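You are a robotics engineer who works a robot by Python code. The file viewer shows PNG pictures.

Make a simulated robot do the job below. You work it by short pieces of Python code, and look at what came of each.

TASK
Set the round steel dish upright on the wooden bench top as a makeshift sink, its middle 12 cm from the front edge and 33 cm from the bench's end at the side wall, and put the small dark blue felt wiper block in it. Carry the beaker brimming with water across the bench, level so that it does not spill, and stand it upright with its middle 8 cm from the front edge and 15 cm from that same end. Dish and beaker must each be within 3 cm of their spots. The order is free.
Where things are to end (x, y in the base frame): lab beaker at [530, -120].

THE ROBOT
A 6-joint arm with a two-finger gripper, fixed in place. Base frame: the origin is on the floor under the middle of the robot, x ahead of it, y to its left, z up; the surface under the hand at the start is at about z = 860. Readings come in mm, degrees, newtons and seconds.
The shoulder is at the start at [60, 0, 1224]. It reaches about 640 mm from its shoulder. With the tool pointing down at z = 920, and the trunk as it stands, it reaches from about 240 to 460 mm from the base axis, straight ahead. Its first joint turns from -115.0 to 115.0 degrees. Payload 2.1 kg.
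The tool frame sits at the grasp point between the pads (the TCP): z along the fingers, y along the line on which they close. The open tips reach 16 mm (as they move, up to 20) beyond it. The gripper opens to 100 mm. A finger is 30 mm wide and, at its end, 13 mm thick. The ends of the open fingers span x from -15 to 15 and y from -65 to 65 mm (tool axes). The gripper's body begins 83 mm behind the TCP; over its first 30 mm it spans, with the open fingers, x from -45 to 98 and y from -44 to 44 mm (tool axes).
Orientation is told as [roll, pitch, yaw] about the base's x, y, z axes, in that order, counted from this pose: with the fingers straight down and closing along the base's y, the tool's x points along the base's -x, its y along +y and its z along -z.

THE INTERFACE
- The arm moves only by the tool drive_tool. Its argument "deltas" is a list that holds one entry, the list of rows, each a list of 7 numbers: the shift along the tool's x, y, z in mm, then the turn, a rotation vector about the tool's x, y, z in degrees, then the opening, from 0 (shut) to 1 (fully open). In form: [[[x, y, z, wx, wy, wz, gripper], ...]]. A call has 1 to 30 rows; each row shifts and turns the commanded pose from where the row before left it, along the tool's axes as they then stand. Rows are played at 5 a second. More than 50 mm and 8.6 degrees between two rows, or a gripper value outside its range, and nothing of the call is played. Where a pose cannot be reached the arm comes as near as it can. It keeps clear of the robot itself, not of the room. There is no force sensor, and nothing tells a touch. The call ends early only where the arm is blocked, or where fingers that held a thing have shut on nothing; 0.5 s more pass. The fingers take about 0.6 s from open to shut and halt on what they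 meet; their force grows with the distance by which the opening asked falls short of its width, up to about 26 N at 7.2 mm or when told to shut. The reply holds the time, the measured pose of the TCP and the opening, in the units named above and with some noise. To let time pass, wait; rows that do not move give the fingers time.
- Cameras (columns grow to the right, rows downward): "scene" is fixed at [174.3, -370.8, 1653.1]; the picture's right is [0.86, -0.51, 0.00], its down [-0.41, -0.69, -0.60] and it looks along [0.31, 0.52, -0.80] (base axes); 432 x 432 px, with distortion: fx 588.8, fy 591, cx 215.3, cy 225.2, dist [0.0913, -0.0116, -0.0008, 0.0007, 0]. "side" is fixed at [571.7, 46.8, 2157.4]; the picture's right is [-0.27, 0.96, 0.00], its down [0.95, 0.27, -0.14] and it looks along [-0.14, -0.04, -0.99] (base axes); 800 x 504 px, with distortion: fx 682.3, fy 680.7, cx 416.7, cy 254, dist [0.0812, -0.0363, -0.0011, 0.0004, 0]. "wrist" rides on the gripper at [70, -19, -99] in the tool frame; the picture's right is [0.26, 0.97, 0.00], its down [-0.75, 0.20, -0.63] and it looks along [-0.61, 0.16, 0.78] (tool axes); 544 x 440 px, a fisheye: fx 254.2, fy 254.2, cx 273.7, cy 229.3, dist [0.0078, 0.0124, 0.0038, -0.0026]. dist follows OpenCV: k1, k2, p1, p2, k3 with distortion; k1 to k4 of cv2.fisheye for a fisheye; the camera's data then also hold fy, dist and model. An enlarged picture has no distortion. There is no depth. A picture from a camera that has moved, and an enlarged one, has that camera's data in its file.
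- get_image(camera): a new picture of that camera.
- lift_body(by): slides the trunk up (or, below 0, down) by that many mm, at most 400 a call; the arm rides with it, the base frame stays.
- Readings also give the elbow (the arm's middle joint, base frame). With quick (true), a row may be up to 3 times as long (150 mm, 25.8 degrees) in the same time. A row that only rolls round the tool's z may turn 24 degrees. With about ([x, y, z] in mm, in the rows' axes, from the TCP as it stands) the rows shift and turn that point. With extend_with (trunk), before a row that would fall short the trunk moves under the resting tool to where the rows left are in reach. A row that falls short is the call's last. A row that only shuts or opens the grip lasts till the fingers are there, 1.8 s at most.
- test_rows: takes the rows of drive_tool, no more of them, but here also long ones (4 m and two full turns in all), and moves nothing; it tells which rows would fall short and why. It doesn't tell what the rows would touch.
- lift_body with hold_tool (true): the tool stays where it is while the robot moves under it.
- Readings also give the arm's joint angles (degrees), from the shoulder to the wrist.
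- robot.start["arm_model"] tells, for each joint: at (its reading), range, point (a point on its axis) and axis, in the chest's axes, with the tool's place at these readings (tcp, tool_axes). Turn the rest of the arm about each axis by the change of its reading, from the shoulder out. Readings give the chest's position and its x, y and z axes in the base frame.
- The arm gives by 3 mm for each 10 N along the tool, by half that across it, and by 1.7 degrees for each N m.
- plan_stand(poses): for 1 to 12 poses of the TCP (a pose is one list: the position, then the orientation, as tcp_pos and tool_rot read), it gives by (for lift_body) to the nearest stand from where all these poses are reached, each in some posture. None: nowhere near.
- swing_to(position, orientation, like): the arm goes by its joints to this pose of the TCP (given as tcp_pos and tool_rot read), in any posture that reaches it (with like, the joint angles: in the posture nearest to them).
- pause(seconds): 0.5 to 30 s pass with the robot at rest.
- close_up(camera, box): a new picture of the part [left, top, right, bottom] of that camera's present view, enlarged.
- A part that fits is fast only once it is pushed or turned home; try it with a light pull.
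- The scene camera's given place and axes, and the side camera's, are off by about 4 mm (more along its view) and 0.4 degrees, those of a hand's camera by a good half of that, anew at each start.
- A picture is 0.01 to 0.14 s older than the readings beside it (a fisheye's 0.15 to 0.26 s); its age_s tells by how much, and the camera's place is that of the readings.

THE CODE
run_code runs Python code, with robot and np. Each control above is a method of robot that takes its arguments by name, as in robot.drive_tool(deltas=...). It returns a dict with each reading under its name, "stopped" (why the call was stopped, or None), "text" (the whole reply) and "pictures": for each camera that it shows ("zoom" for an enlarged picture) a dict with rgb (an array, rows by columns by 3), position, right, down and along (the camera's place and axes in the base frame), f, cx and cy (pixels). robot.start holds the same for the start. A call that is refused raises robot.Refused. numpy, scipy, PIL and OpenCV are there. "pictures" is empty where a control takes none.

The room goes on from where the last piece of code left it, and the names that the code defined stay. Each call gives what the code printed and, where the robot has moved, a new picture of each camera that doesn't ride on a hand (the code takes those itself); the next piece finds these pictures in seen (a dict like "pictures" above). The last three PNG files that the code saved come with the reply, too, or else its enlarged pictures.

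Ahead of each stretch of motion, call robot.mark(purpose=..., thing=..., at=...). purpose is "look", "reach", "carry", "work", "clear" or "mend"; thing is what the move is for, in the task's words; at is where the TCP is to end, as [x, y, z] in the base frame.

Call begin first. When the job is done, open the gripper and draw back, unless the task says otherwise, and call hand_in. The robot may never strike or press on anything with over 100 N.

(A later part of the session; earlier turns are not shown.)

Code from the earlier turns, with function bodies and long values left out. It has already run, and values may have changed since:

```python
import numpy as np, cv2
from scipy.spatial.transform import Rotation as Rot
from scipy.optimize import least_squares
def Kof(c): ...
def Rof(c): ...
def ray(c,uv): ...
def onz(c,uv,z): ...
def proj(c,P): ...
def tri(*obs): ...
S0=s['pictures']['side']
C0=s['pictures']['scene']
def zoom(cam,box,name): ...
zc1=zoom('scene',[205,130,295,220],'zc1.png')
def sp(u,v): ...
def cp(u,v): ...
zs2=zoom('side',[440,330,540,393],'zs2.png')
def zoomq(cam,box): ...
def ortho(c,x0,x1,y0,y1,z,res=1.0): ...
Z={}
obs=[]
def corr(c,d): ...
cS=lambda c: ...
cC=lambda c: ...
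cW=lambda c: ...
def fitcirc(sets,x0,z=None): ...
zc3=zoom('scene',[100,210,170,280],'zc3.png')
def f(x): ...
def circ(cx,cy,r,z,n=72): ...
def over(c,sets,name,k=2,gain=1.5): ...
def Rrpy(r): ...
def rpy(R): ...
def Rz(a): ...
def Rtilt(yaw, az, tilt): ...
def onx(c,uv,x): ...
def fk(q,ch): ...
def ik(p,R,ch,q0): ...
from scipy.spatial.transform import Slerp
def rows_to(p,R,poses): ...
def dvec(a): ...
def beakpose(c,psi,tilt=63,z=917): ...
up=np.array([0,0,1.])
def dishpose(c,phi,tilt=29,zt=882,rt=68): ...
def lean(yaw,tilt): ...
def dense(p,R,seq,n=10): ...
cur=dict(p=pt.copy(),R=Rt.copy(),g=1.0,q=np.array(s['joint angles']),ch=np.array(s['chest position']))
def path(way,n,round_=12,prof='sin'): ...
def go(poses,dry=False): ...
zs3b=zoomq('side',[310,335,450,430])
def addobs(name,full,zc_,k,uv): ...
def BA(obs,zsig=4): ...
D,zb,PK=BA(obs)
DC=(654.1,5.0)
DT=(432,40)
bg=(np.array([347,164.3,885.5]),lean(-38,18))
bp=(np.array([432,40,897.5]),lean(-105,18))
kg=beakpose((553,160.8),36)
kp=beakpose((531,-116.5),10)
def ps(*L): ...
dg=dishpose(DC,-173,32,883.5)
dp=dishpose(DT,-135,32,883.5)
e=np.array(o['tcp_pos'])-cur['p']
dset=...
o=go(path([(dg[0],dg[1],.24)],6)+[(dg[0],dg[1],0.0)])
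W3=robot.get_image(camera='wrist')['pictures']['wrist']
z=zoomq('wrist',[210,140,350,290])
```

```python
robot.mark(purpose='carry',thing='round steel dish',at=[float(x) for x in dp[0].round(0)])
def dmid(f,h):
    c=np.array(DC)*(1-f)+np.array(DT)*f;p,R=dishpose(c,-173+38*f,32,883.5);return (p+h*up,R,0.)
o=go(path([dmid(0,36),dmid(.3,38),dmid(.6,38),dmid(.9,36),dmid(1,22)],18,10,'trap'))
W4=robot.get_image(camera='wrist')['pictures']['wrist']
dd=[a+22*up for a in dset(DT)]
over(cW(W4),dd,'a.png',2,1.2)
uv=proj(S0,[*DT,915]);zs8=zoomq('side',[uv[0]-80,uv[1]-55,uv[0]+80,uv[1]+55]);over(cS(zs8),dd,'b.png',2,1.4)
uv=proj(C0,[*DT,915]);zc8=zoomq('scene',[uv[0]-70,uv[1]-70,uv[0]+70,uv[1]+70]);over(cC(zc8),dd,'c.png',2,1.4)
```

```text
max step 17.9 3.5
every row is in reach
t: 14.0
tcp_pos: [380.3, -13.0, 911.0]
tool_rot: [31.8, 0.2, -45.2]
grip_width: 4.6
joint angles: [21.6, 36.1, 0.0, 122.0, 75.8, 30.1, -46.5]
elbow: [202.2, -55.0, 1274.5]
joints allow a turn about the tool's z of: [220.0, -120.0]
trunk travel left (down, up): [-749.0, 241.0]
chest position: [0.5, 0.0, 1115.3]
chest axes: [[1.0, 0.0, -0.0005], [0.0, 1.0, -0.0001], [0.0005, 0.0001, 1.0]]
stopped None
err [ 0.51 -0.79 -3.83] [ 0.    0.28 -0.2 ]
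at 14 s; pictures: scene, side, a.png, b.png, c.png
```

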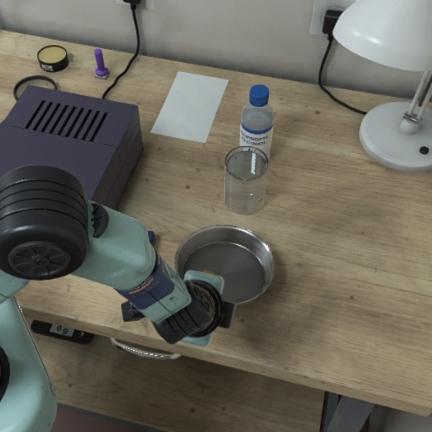

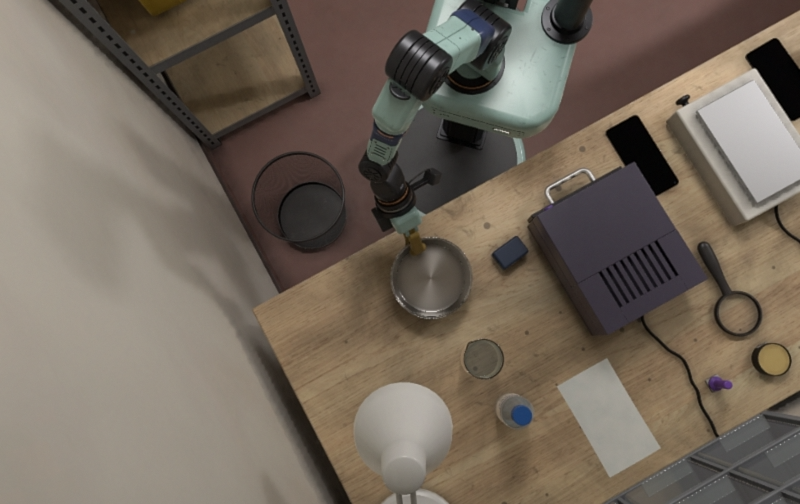

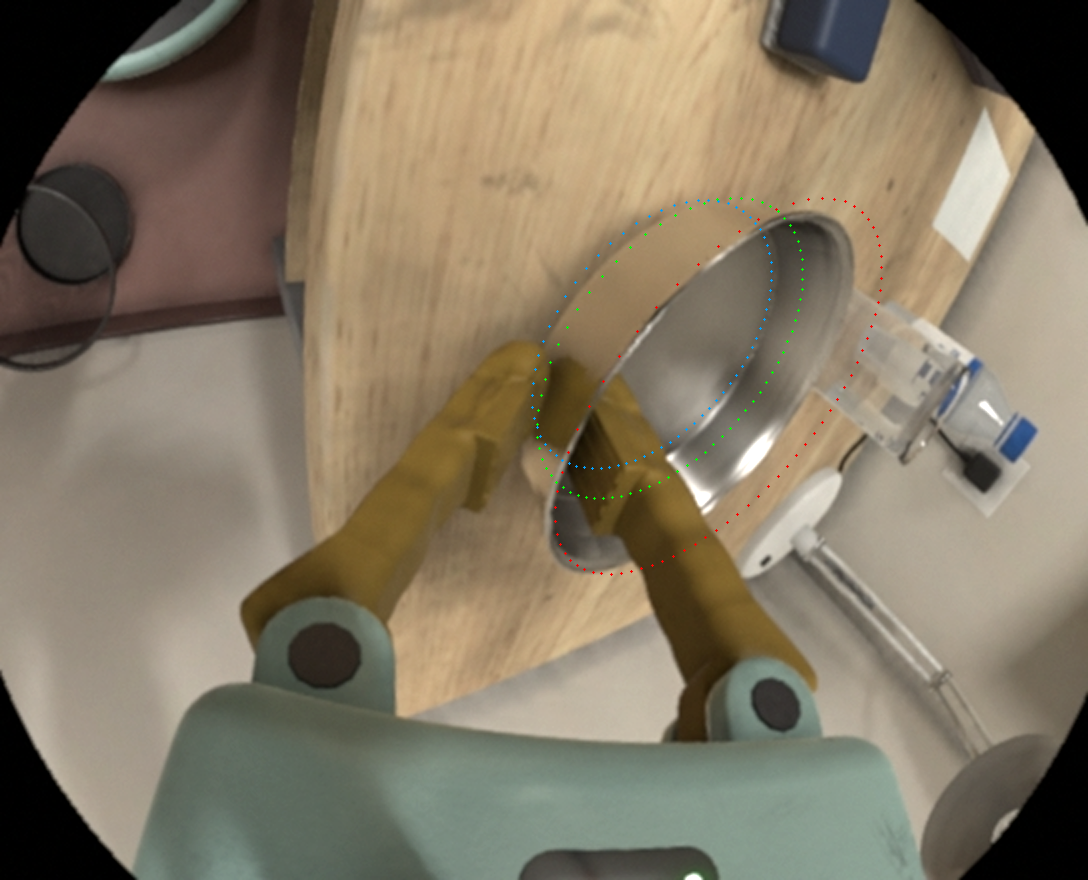

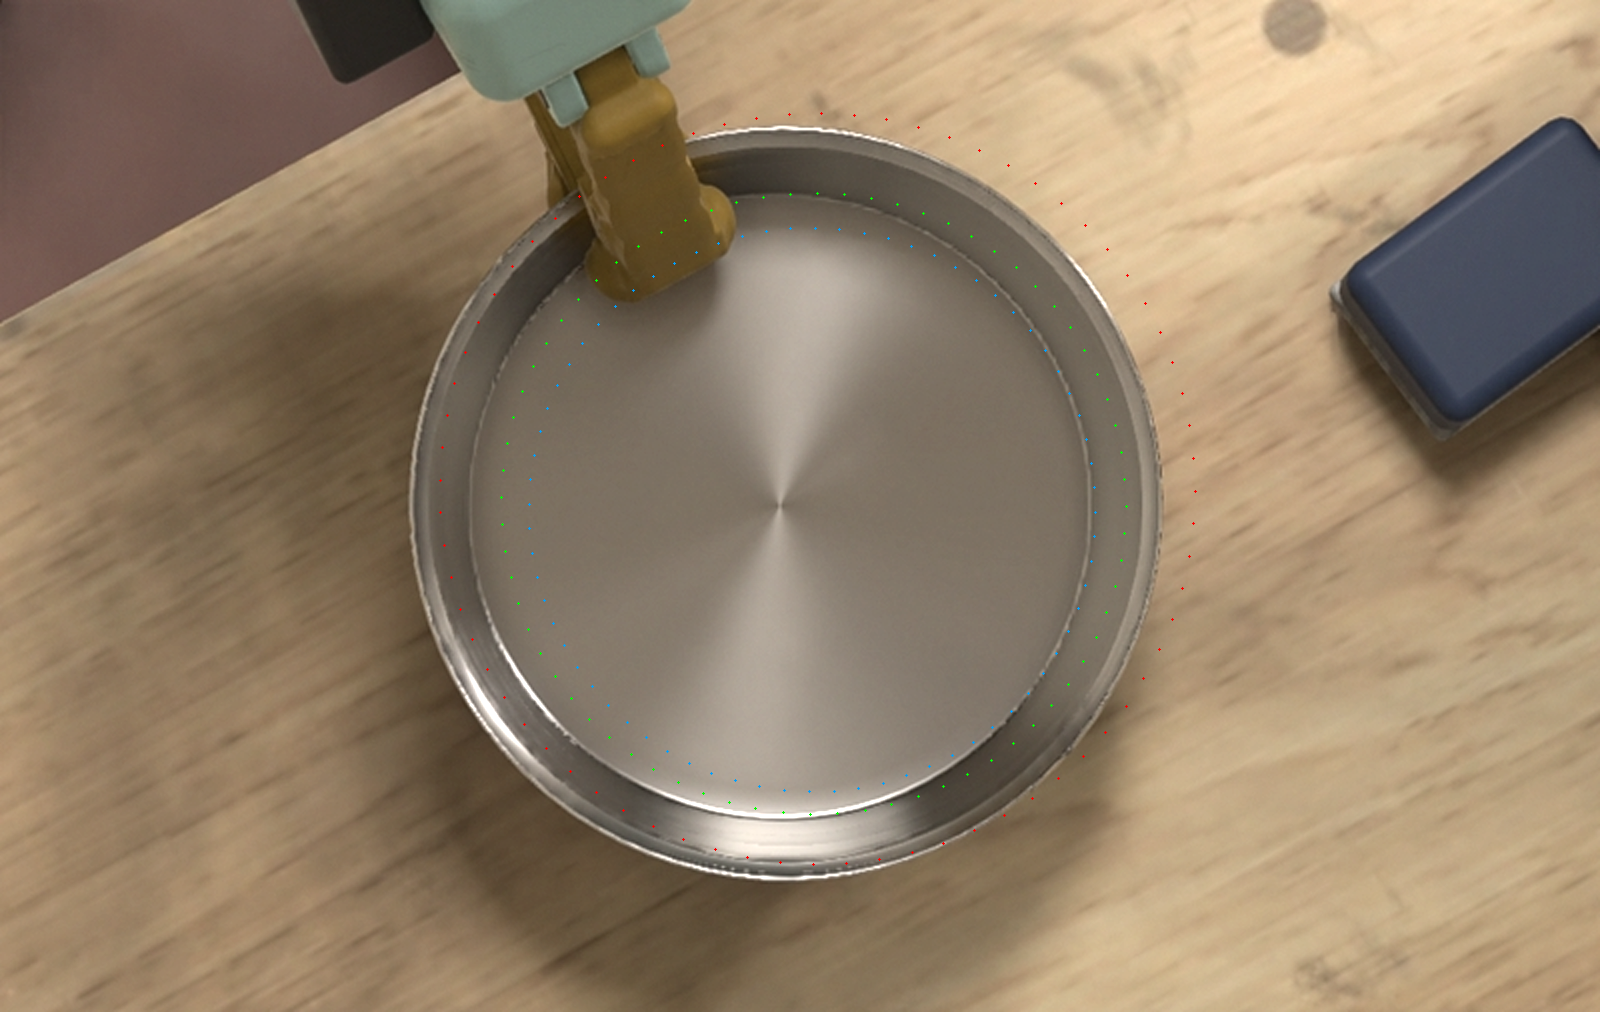

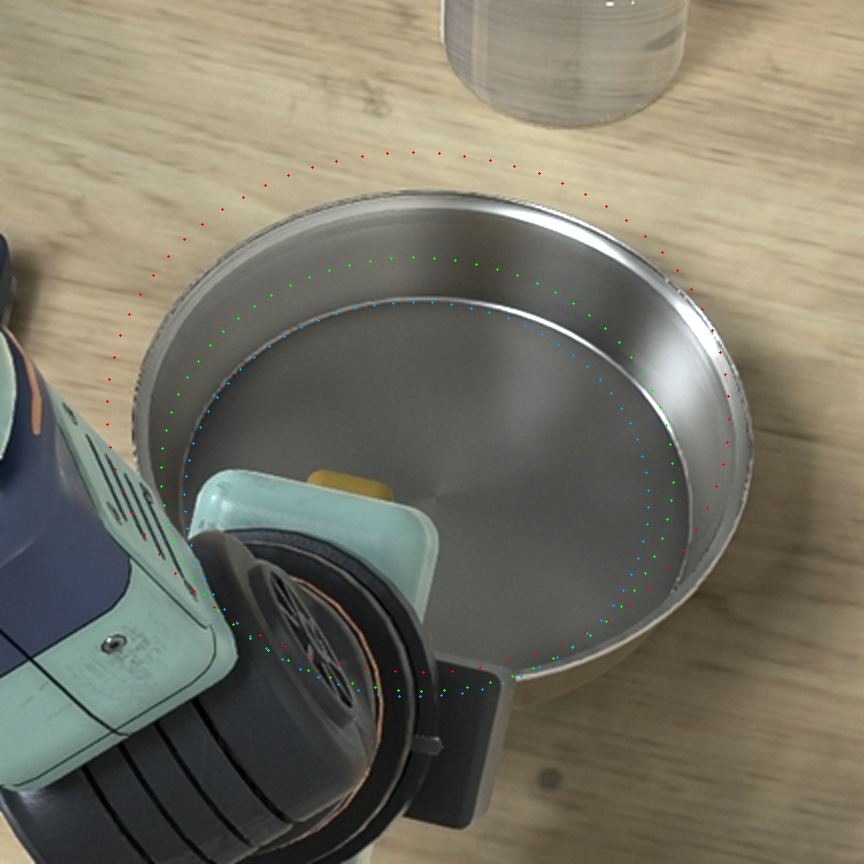

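```python
def fittilt(sets,x0,r=None):
    def f(x):
        n=Rot.from_rotvec([x[3],x[4],0]).apply([0,0,1]);rr=[]
        for c,uv in sets:
            d=ray(c,uv);o=c['position'];P=o+d*(((x[:3]-o)@n)/(d@n))[:,None]
            rr+=list(np.linalg.norm(P-x[:3],axis=1)-r)
        return rr
    o=least_squares(f,[*x0,0,0]);return o.x[:3],np.degrees(o.x[3:]),np.abs(o.fun).max()
SP=lambda L:[sp(*a) for a in L]
print(fittilt([(cS(zs8),SP([(409,503),(1163,503),(786,126),(786,881),(1053,237),(520,769),(1053,769),(520,237)])),(cC(zc8),SP([(132,430),(430,190),(753,455),(540,678),(680,608)])),(cW(W4),SP([(810,211),(853,265),(546,520),(590,571),(790,430),(650,320)]))],[432,40,915],74.8))
print(tri((cS(zs8),sp(780,506)),(cC(zc8),sp(437,498))))
print('block corners',onz(cS(zs8),SP([(1329,293),(1443,441)]),zb+2))
```

```text
(array([436.25,  34.85, 915.09]), array([-1.76,  2.95]), np.float64(1.8802600316215745))
(array([434. ,  33.6, 883.8]), array([0.1, 0.1]))
block corners [[356.91 131.73 859.63]
 [380.52 162.61 859.63]]
at 14 s; pictures: none, as the robot has not moved
```

```python
Rl=Rot.from_rotvec(np.radians([1.7,-2.2,0])).as_matrix()@cur['R']
tip=cur['p']+11*cur['R'][:,2]+np.array([-3,6.5,-18.5])
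pl=tip-11*Rl[:,2]
robot.mark(purpose='carry',thing='round steel dish',at=[float(x) for x in pl.round(0)])
o=go(path([(pl,Rl,0.)],6,1))
uv=proj(S0,[*DT,900]);zs8=zoomq('side',[uv[0]-80,uv[1]-55,uv[0]+80,uv[1]+55]);over(cS(zs8),dset(DT),'b.png',2,1.4)
uv=proj(C0,[*DT,900]);zc8=zoomq('scene',[uv[0]-70,uv[1]-70,uv[0]+70,uv[1]+70]);over(cC(zc8),dset(DT),'c.png',2,1.4)
W4=robot.get_image(camera='wrist')['pictures']['wrist'];over(cW(W4),dset(DT),'a.png',2,1.2)
```

```text
max step 5.0 0.7
every row is in reach
t: 15.5
tcp_pos: [377.8, -7.7, 894.8]
tool_rot: [34.6, -0.4, -45.0]
grip_width: 4.6
joint angles: [22.5, 40.6, 0.0, 124.1, 89.6, 31.6, -62.9]
elbow: [211.4, -62.8, 1261.9]
joints allow a turn about the tool's z of: [230.0, -110.0]
trunk travel left (down, up): [-749.0, 241.0]
chest position: [0.3, -0.2, 1115.3]
chest axes: [[1.0, -0.0001, -0.0003], [0.0001, 1.0, 0.0001], [0.0003, -0.0001, 1.0]]
stopped None
err [ 1.36 -1.72 -1.24] [-0.14  0.08  0.01]
at 16 s; pictures: scene, side, b.png, c.png, a.png
```

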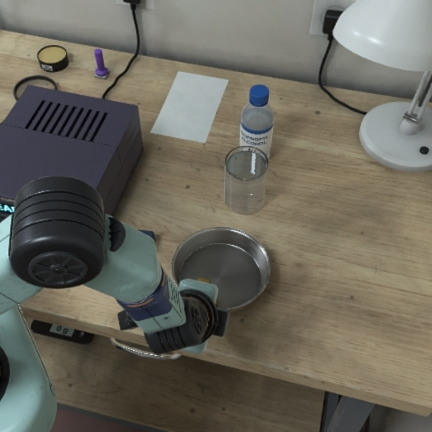

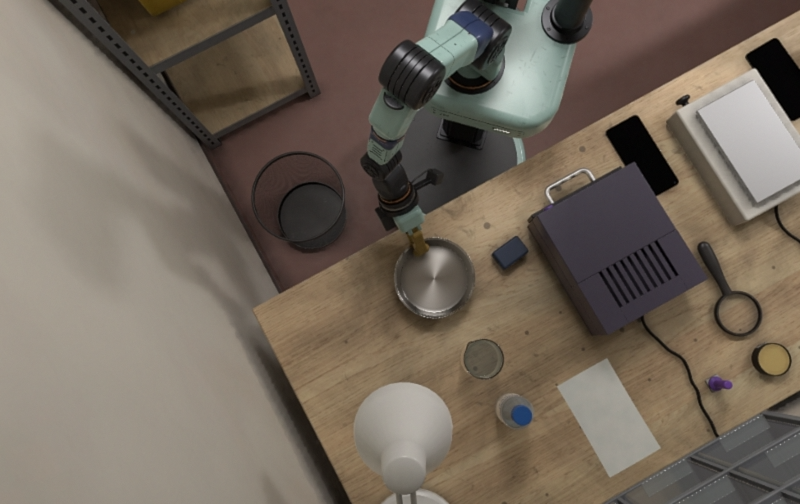

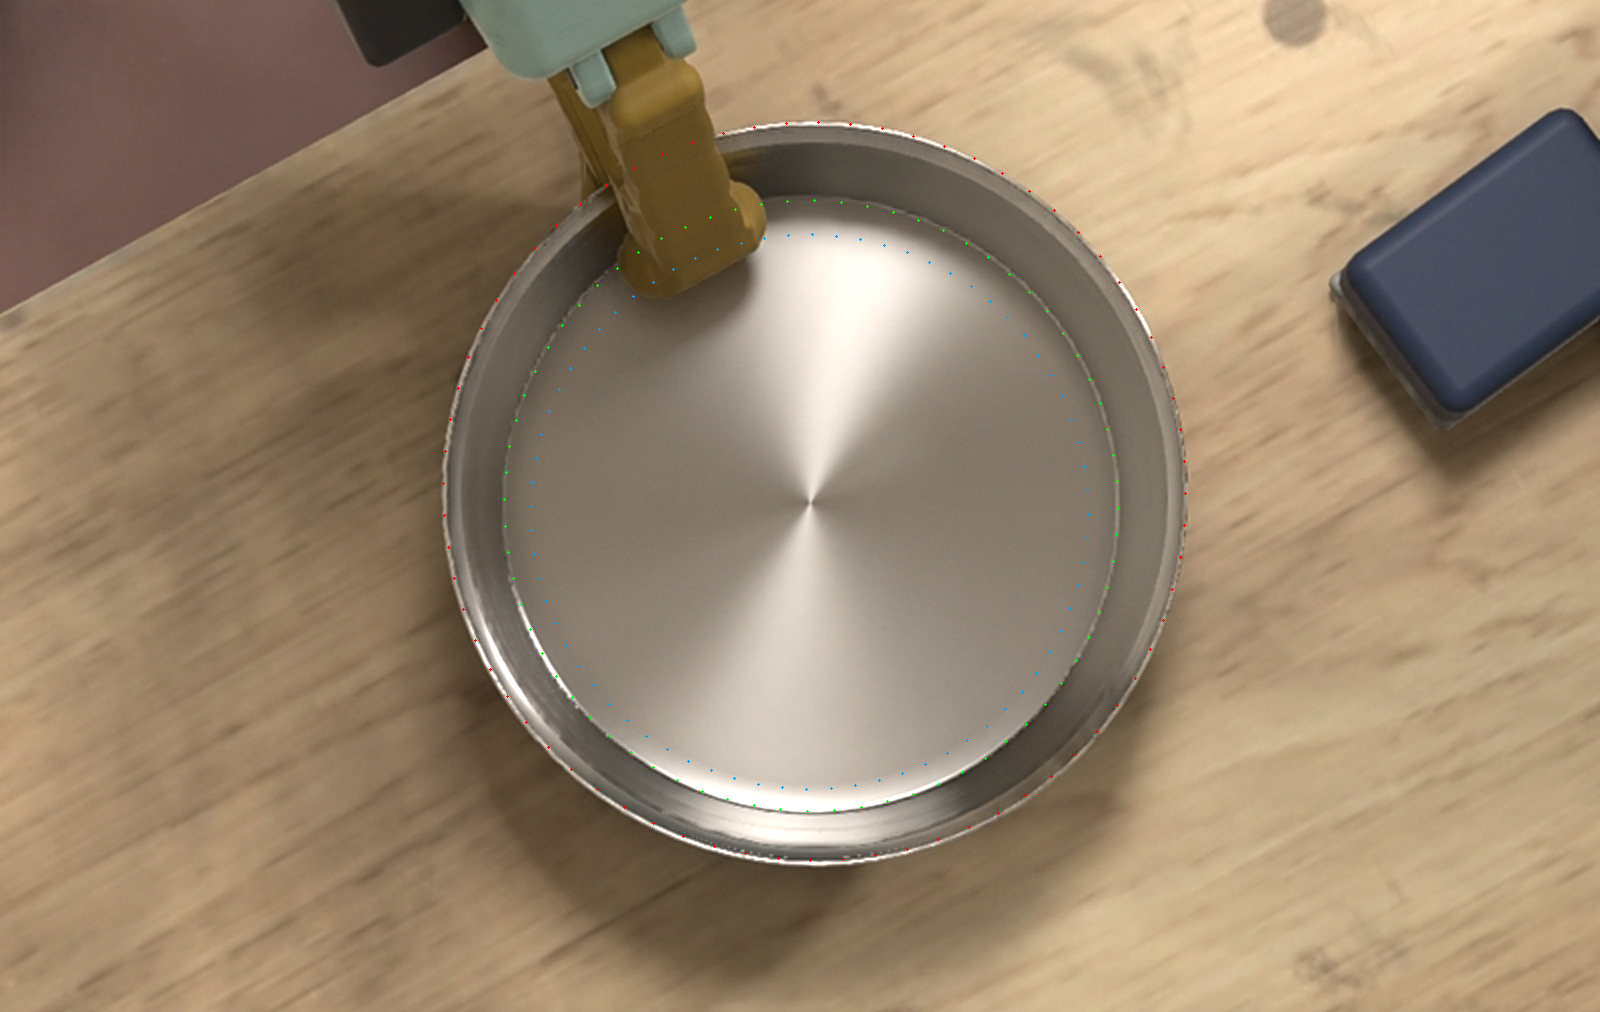

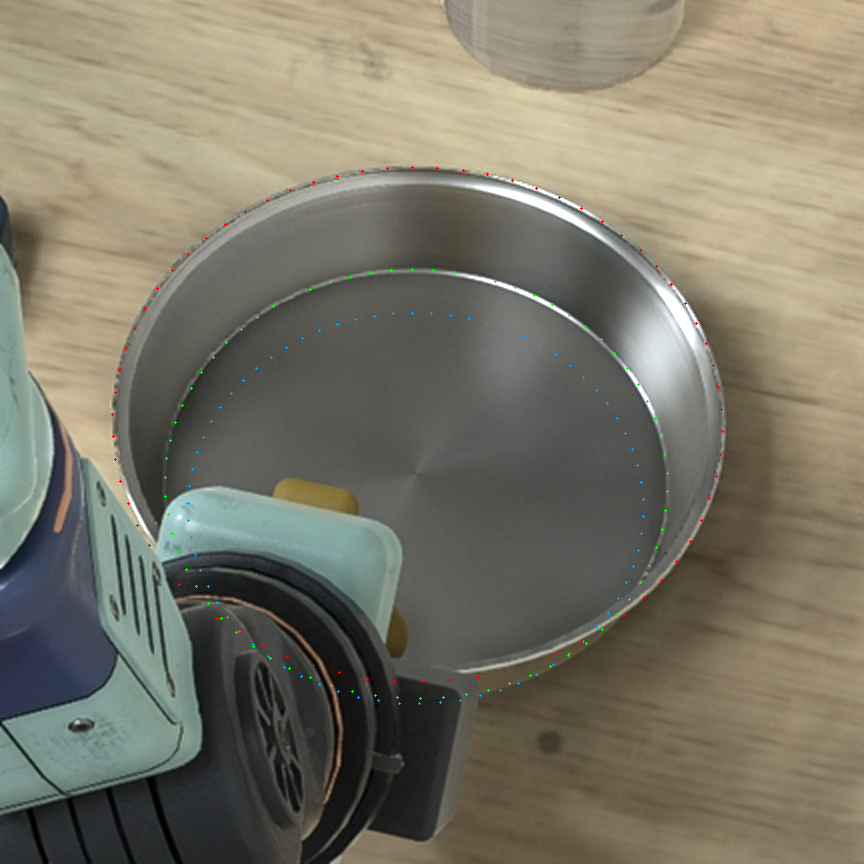

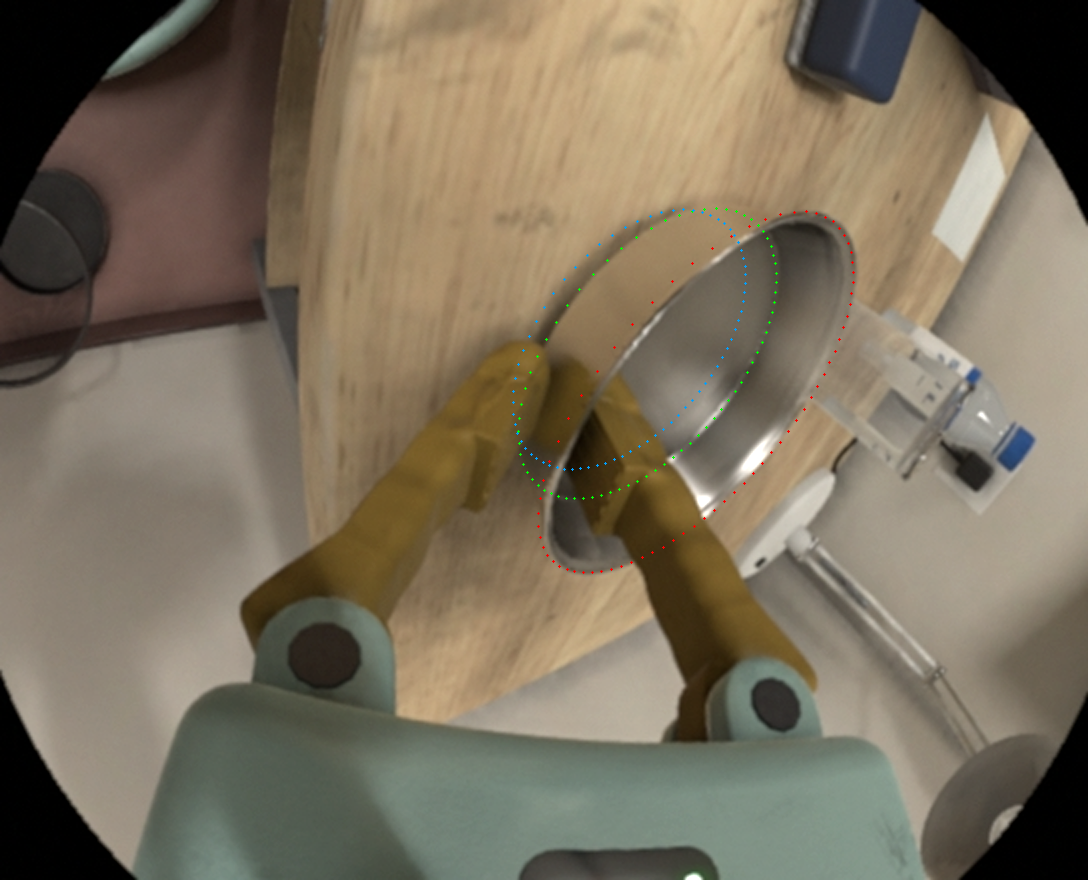

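```python
p0=cur['p']-2.5*up;R_=cur['R']
bpre=bg[0]-55*bg[1][:,2]
pr=p0-50*Rtilt(0,45,22)[:,2]
robot.mark(purpose='clear',thing='round steel dish',at=[float(x) for x in pr.round(0)])
first=[(p0,R_,0.),(p0,R_,.22)]
sv=dict(cur);cur.update(p=p0,g=.22);rest=path([(pr,R_,.22)],4,1);cur.update(sv)
o=go(first+rest)
robot.mark(purpose='reach',thing='dark blue felt wiper block',at=[float(x) for x in bg[0].round(0)])
Rm=Slerp([0,1],Rot.from_matrix([R_,bg[1]]))([.4,.92]).as_matrix()
o=go(path([([365,45,962],Rm[0],.42),(bg[0]-80*bg[1][:,2]+[0,-10,0],Rm[1],.66),(bpre,bg[1],.66)],11,15,'trap'))
BC=np.array([345.4,165.2])
def bset(c,yaw,z0):
    a=dvec(yaw);b=dvec(yaw+90);t=np.linspace(-1,1,9)
    return [np.array([[*c,z]+29.5*i*a+19.7*j*b for i,j in [(x,1) for x in t]+[(x,-1) for x in t]+[(1,x) for x in t]+[(-1,x) for x in t]]) for z in (z0+1,z0+26)]
W5=robot.get_image(camera='wrist')['pictures']['wrist'];over(cW(W5),bset(BC,-38,zb)+dset(DT)[:1]+[np.array([[*v,zb] for v in PK.values()])],'a.png',2,1.3)
uv=proj(S0,[440,100,880]);z=zoomq('side',[uv[0]-130,uv[1]-80,uv[0]+130,uv[1]+100]);over(cS(z),bset(BC,-38,zb)+dset(DT)[:1]+[circ(553,160.8,35.4,952.7)],'b.png',2,1.4)
```

```text
max step 17.7 0.0
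every row is in reach
t: 17.5
tcp_pos: [363.8, -19.8, 936.9]
tool_rot: [34.6, -0.4, -45.0]
grip_width: 22.0
joint angles: [26.5, 29.3, 0.0, 127.3, 73.6, 34.1, -48.4]
elbow: [179.0, -58.9, 1290.4]
joints allow a turn about the tool's z of: [220.0, -120.0]
trunk travel left (down, up): [-749.0, 241.0]
chest position: [-0.1, -0.1, 1115.3]
chest axes: [[1.0, 0.0, 0.0001], [0.0, 1.0, -0.0001], [-0.0001, 0.0001, 1.0]]
stopped None
err [ 0.6  -0.58 -3.  ] [-0.14  0.08  0.01]
max step 23.1 5.5
every row is in reach
t: 20.2
tcp_pos: [360.2, 153.8, 934.3]
tool_rot: [0.1, 17.9, -38.0]
grip_width: 66.3
joint angles: [-17.5, 50.1, 0.0, 73.9, 16.0, 67.1, 47.8]
elbow: [239.5, 54.4, 1236.3]
joints allow a turn about the tool's z of: [120.0, -220.0]
trunk travel left (down, up): [-749.0, 241.0]
chest position: [-0.0, 0.1, 1115.3]
chest axes: [[1.0, 0.0, 0.0], [0.0, 1.0, -0.0003], [0.0, 0.0003, 1.0]]
stopped None
err [-0.19 -0.04 -3.51] [ 0.01 -0.14 -0.03]
at 20 s; pictures: scene, side, a.png, b.png
```

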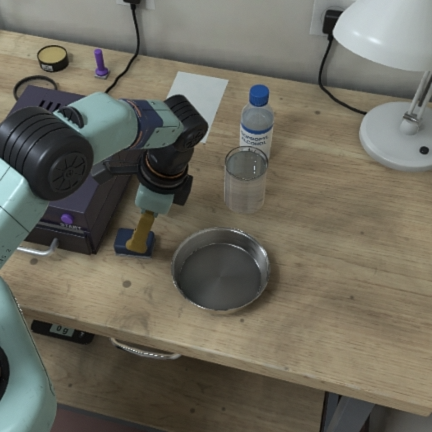

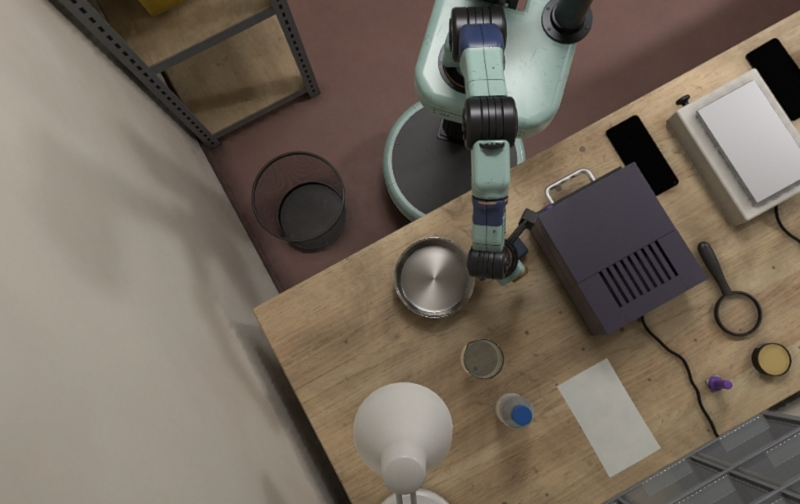

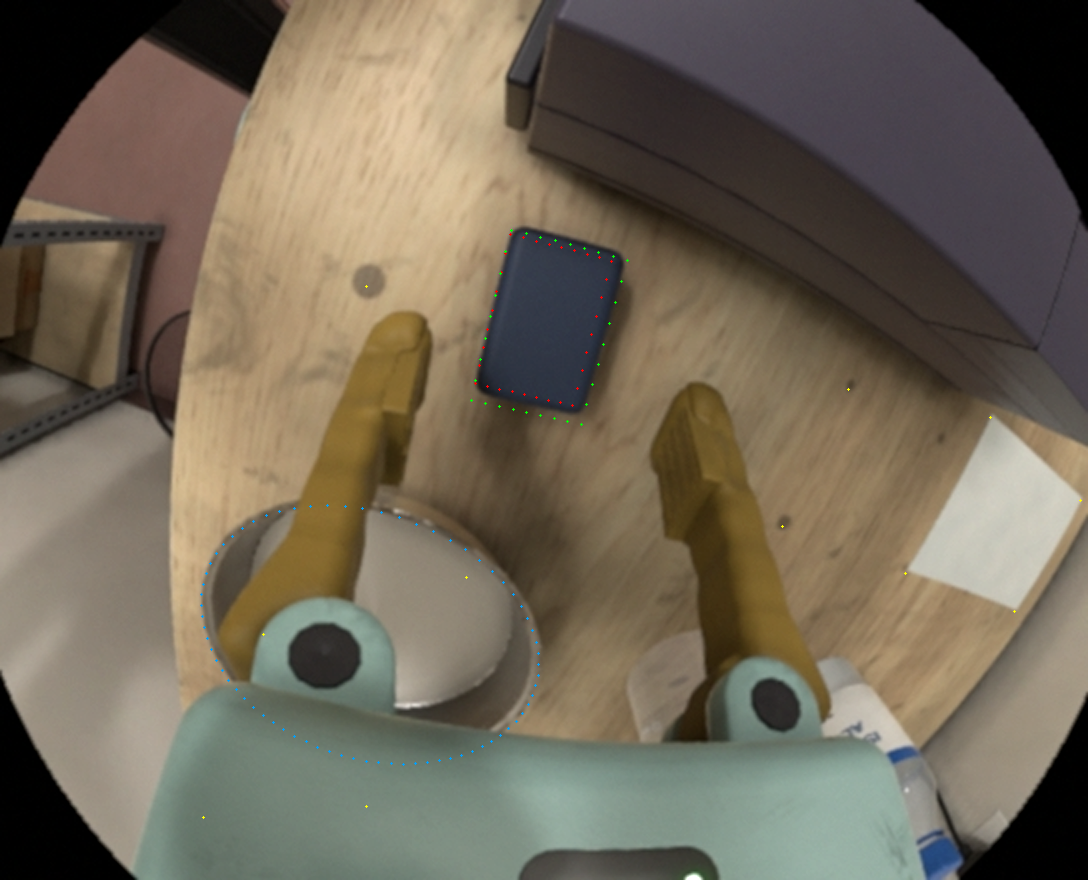

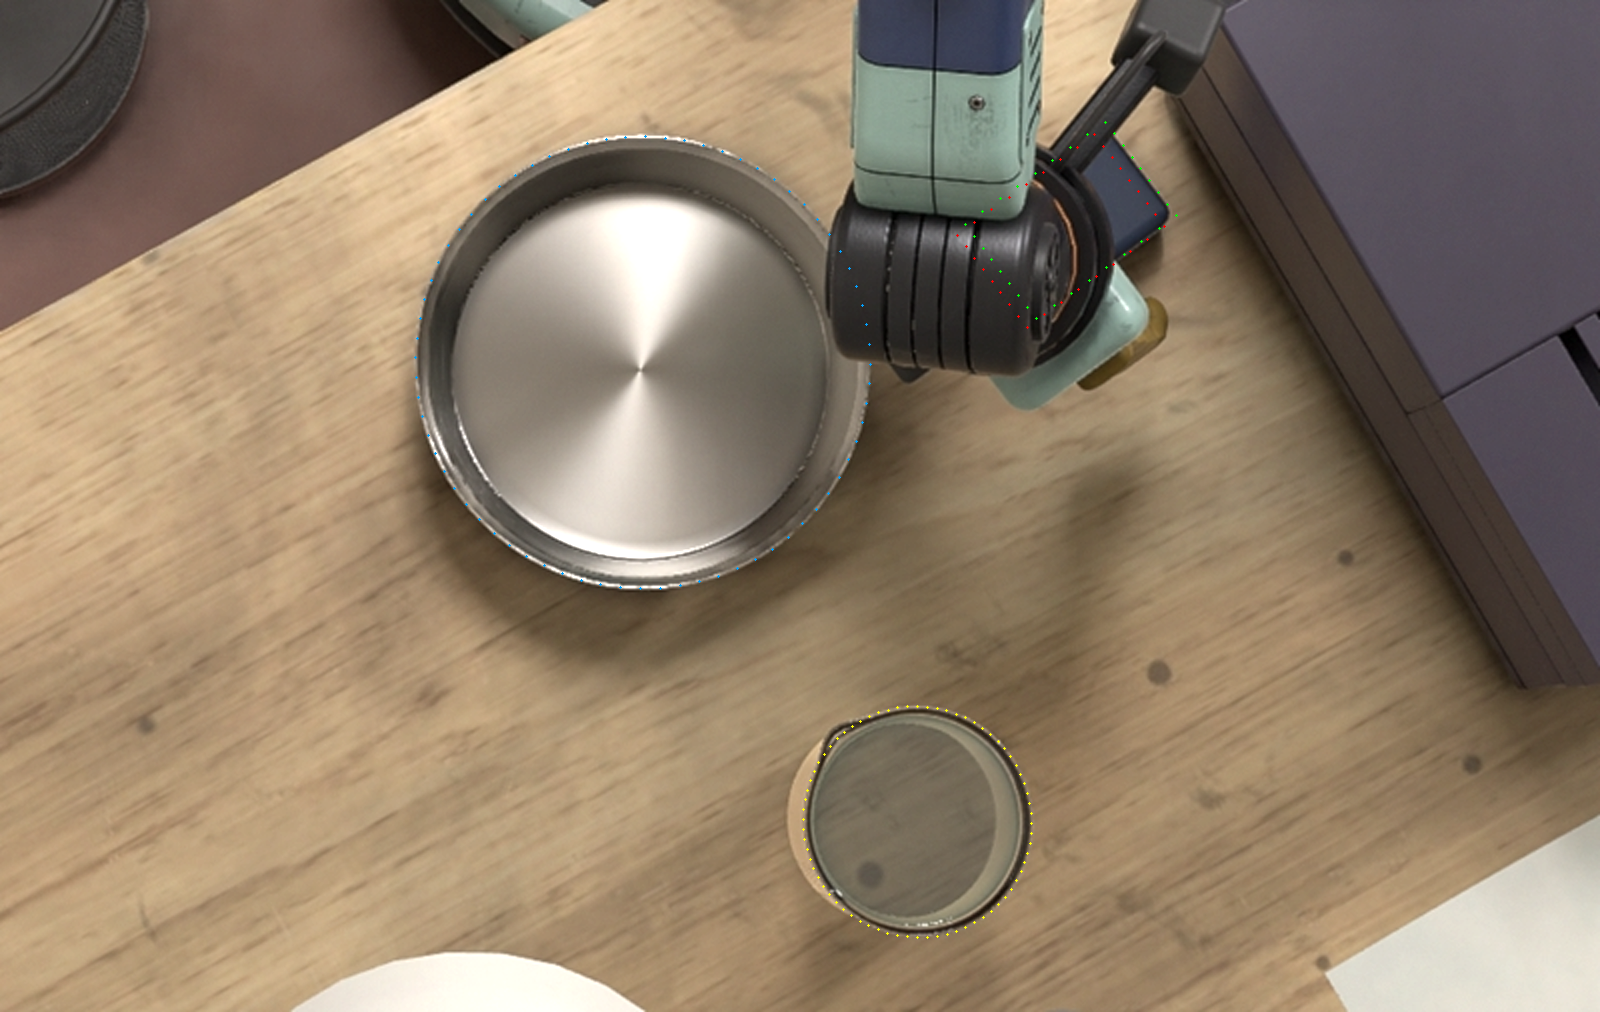

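```python
def automatch(Wf,keys):
    for k in keys:
        p=PK[k];uv=proj(cW(Wf),[*p,zb]);h=45
        z=zoomq('wrist',[max(0,uv[0]-h),max(0,uv[1]-h),min(544,uv[0]+h),min(440,uv[1]+h)])
        ref=cC(Z['scene',k]) if k!='k7' else cS(zs3b)
        g=lambda a:cv2.GaussianBlur(cv2.cvtColor(a,cv2.COLOR_RGB2GRAY).astype(np.float32),(0,0),2)
        T=g(ortho(ref,p[0]-9,p[0]+8.9,p[1]-9,p[1]+8.9,zb,.25));I=g(ortho(cW(z),p[0]-16,p[0]+15.9,p[1]-16,p[1]+15.9,zb,.25))
        m=cv2.matchTemplate(I,T,cv2.TM_CCOEFF_NORMED);i,j=np.unravel_index(m.argmax(),m.shape);d=np.array([i,j])*.25-7
        print(k,d,m.max().round(2))
        if m.max()>.8: addobs('wrist',Wf,z,k,proj(cW(z),[*(p+d),zb]))
automatch(W5,['k5','k3','k4','paperA','paperB'])
D,zb,PK=BA(obs)
bc=onz(cC(zc3),[(92,279),(342,181)],zb+1).mean(0);print('block',bc)
KR=fitcirc([(cS(zs2),[(352,70),(513,232),(352,398),(190,235),(467,119),(467,348),(237,349)]),(cC(zc1),[(94,152),(198,76),(305,155),(130,94),(270,97),(272,213),(125,210)])],[550,125,35,960]);print(KR)
```

```text
k5 [-0.75  1.75] 0.99
k3 [-1.  2.] 0.98
k4 [-0.75  2.  ] 0.99
paperA [-0.25  2.5 ] 0.99
paperB [-0.5   2.75] 0.96
cost 8.114745286172177 z 858.2292851644441 1.7029397315069632
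[[-0.85  0.36 -0.41  0.16  0.   -0.03]
 [ 2.82 -0.05 -2.08  0.33 -0.07  0.01]
 [-0.48  3.08 -3.13  0.09  0.11 -0.01]]
[[ 0.47  0.07 -0.06 -0.01 -0.08 -0.01]
 [-0.45  0.41  0.19  0.04  0.09  0.  ]
 [-0.06 -0.21 -0.26 -0.    0.02  0.  ]]
corner [ 580.03 -274.64] [1.71 1.84]
k1 [435.63  86.7 ] [1.06 0.95]
k2 [424.41 -35.25] [1.   0.95]
k3 [481.32 236.17] [1.24 1.14]
k4 [426.87 287.04] [1.21 1.18]
k5 [302.86 110.67] [0.93 0.9 ]
k7 [591.14 -86.97] [1.41 1.16]
paperA [562.88 314.31] [1.48 1.36]
paperB [486.57 391.07] [1.44 1.48]
paperC [693.86 444.07] [1.9 1.8]
paperD [617.52 520.78] [1.85 1.91]
block [345.02 165.86 859.23]
(array([552.82, 161.53,  35.5 , 953.  ]), np.float64(0.7088000261706711))
at 20 s; pictures: 122_zoom.png, 123_zoom.png, 124_zoom.png
```

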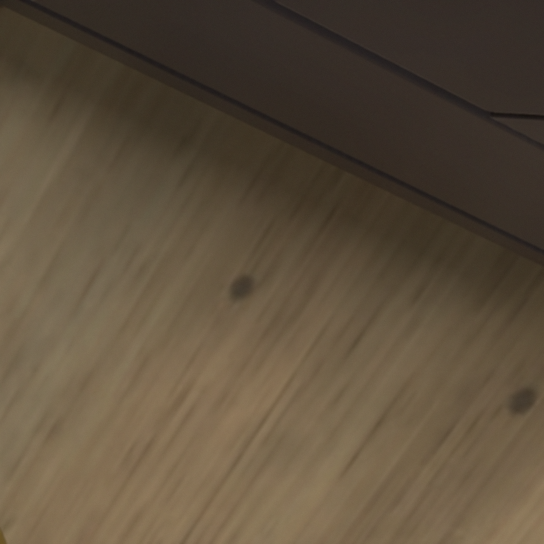

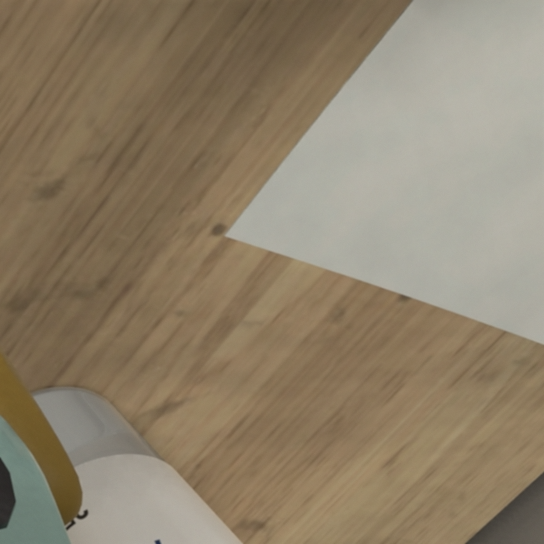

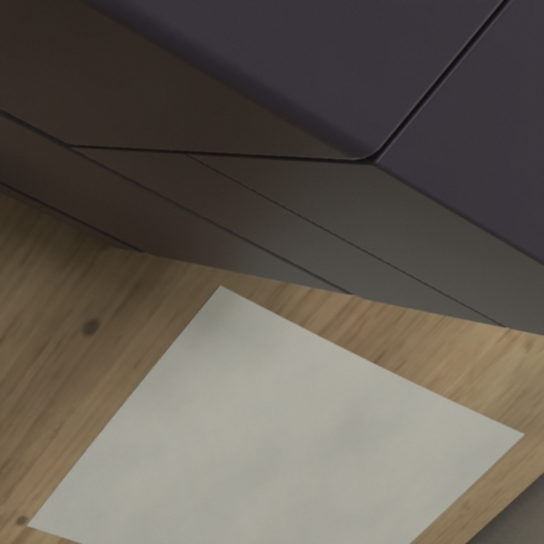

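```python
bg=(np.array([347.3,164.5,887.5]),bg[1])
o=go(path([(bg[0],bg[1],.66)],6,1)+[(bg[0],bg[1],.28)])
ob=o
W6=robot.get_image(camera='wrist')['pictures']['wrist'];over(cW(W6),bset(bc[:2],-38,zb),'a.png',2,1.3)
z=zoomq('scene',[70,160,200,290]);over(cC(z),bset(bc[:2],-38,zb),'b.png',2,1.4)
```

```text
max step 13.3 0.0
every row is in reach
t: 22.7
tcp_pos: [349.7, 165.6, 887.0]
tool_rot: [0.1, 17.9, -38.0]
grip_width: 40.1
joint angles: [-19.7, 55.8, 0.0, 78.3, 18.1, 57.0, 46.3]
elbow: [247.1, 65.9, 1215.7]
joints allow a turn about the tool's z of: [120.0, -210.0]
trunk travel left (down, up): [-749.0, 241.0]
chest position: [0.1, 0.1, 1115.3]
chest axes: [[1.0, 0.0, -0.0001], [0.0, 1.0, -0.0002], [0.0001, 0.0002, 1.0]]
stopped None
err [ 2.4  1.1 -0.5] [ 0.01 -0.14 -0.03]
at 23 s; pictures: scene, side, a.png, b.png
```

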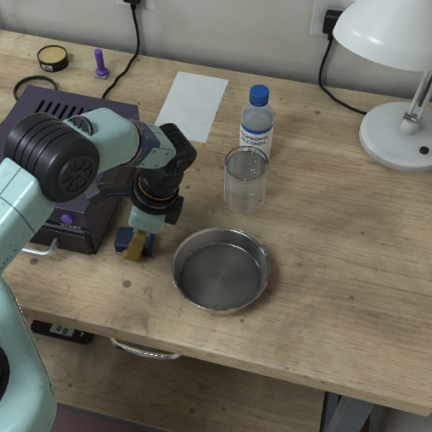

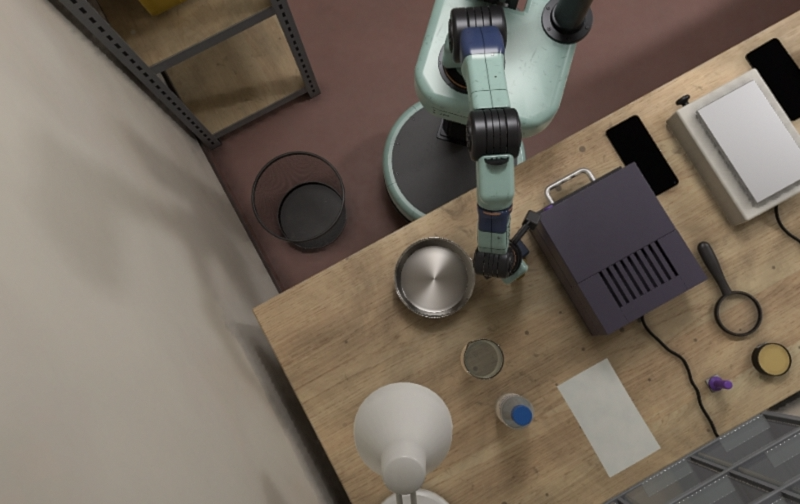

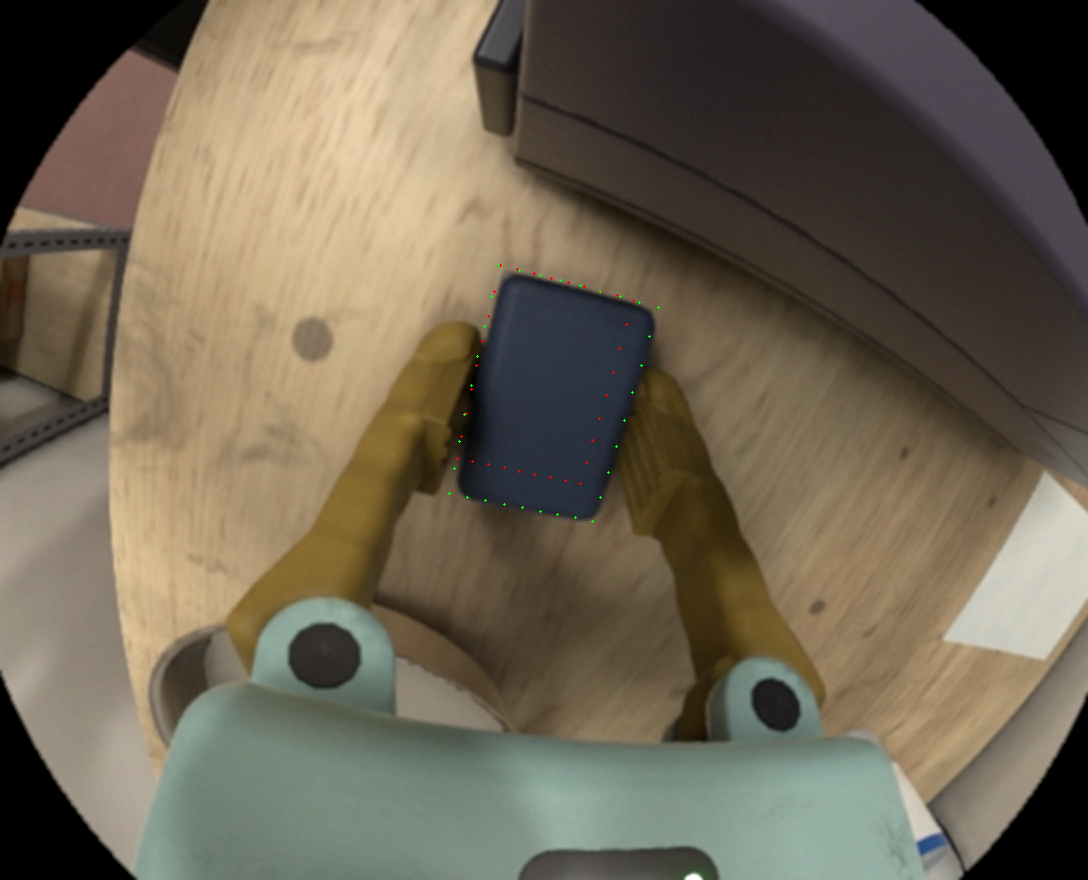

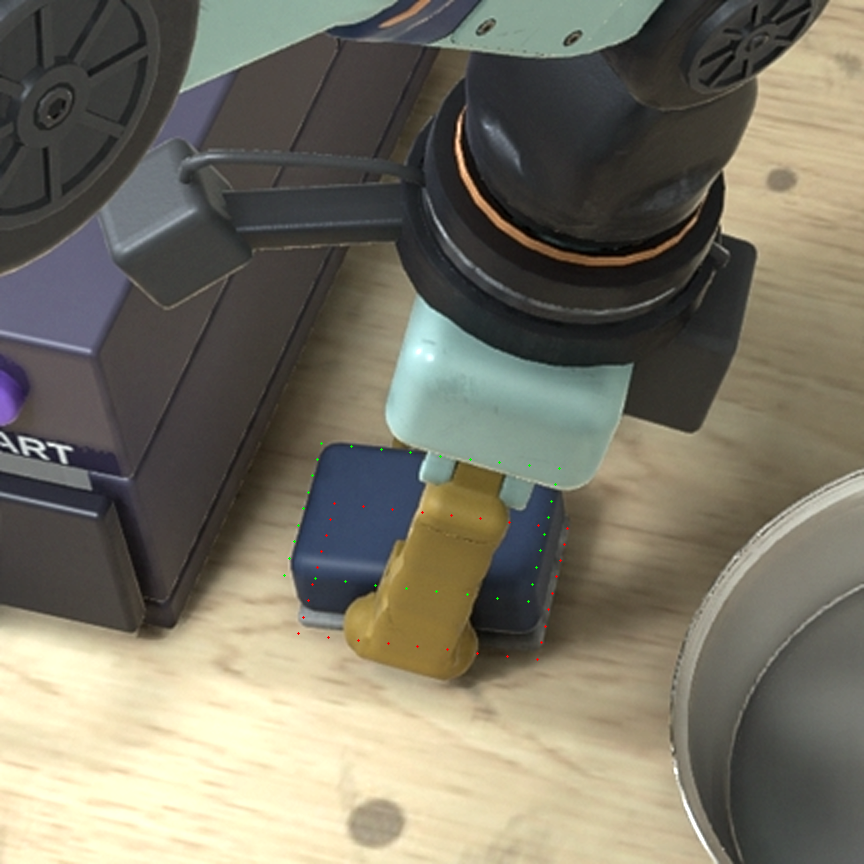

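```python
bp=(np.array([432,40,899.5])+3*dvec(-100),lean(-100,18))
robot.mark(purpose='carry',thing='dark blue felt wiper block',at=[float(x) for x in bp[0].round(0)])
o=go(path([(bg[0]-72*bg[1][:,2],lean(-44,18),.28),(bp[0]+56*up+[-3,5,0],lean(-92,18),.28),(bp[0],bp[1],.28)],18,14,'trap'))
W7=robot.get_image(camera='wrist')['pictures']['wrist'];over(cW(W7),bset(DT,-100,870.3),'a.png',2,1.3)
z=zoomq('scene',[155,200,285,330]);over(cC(z),bset(DT,-100,870.3),'b.png',2,1.4)
```

```text
max step 20.9 5.9
every row is in reach
t: 26.5
tcp_pos: [433.2, 36.3, 899.2]
tool_rot: [0.2, 17.8, -99.8]
grip_width: 40.1
joint angles: [4.8, 53.4, 0.0, 78.9, 24.2, 48.6, 78.8]
elbow: [251.3, -11.9, 1223.8]
joints allow a turn about the tool's z of: [90.0, -250.0]
trunk travel left (down, up): [-749.0, 241.0]
chest position: [-0.5, 0.1, 1115.4]
chest axes: [[1.0, 0.0, 0.0005], [0.0, 1.0, -0.0003], [-0.0005, 0.0003, 1.0]]
stopped None
err [ 1.72 -0.75 -0.3 ] [-0.23 -0.15  0.14]
at 27 s; pictures: scene, side, a.png, b.png
```

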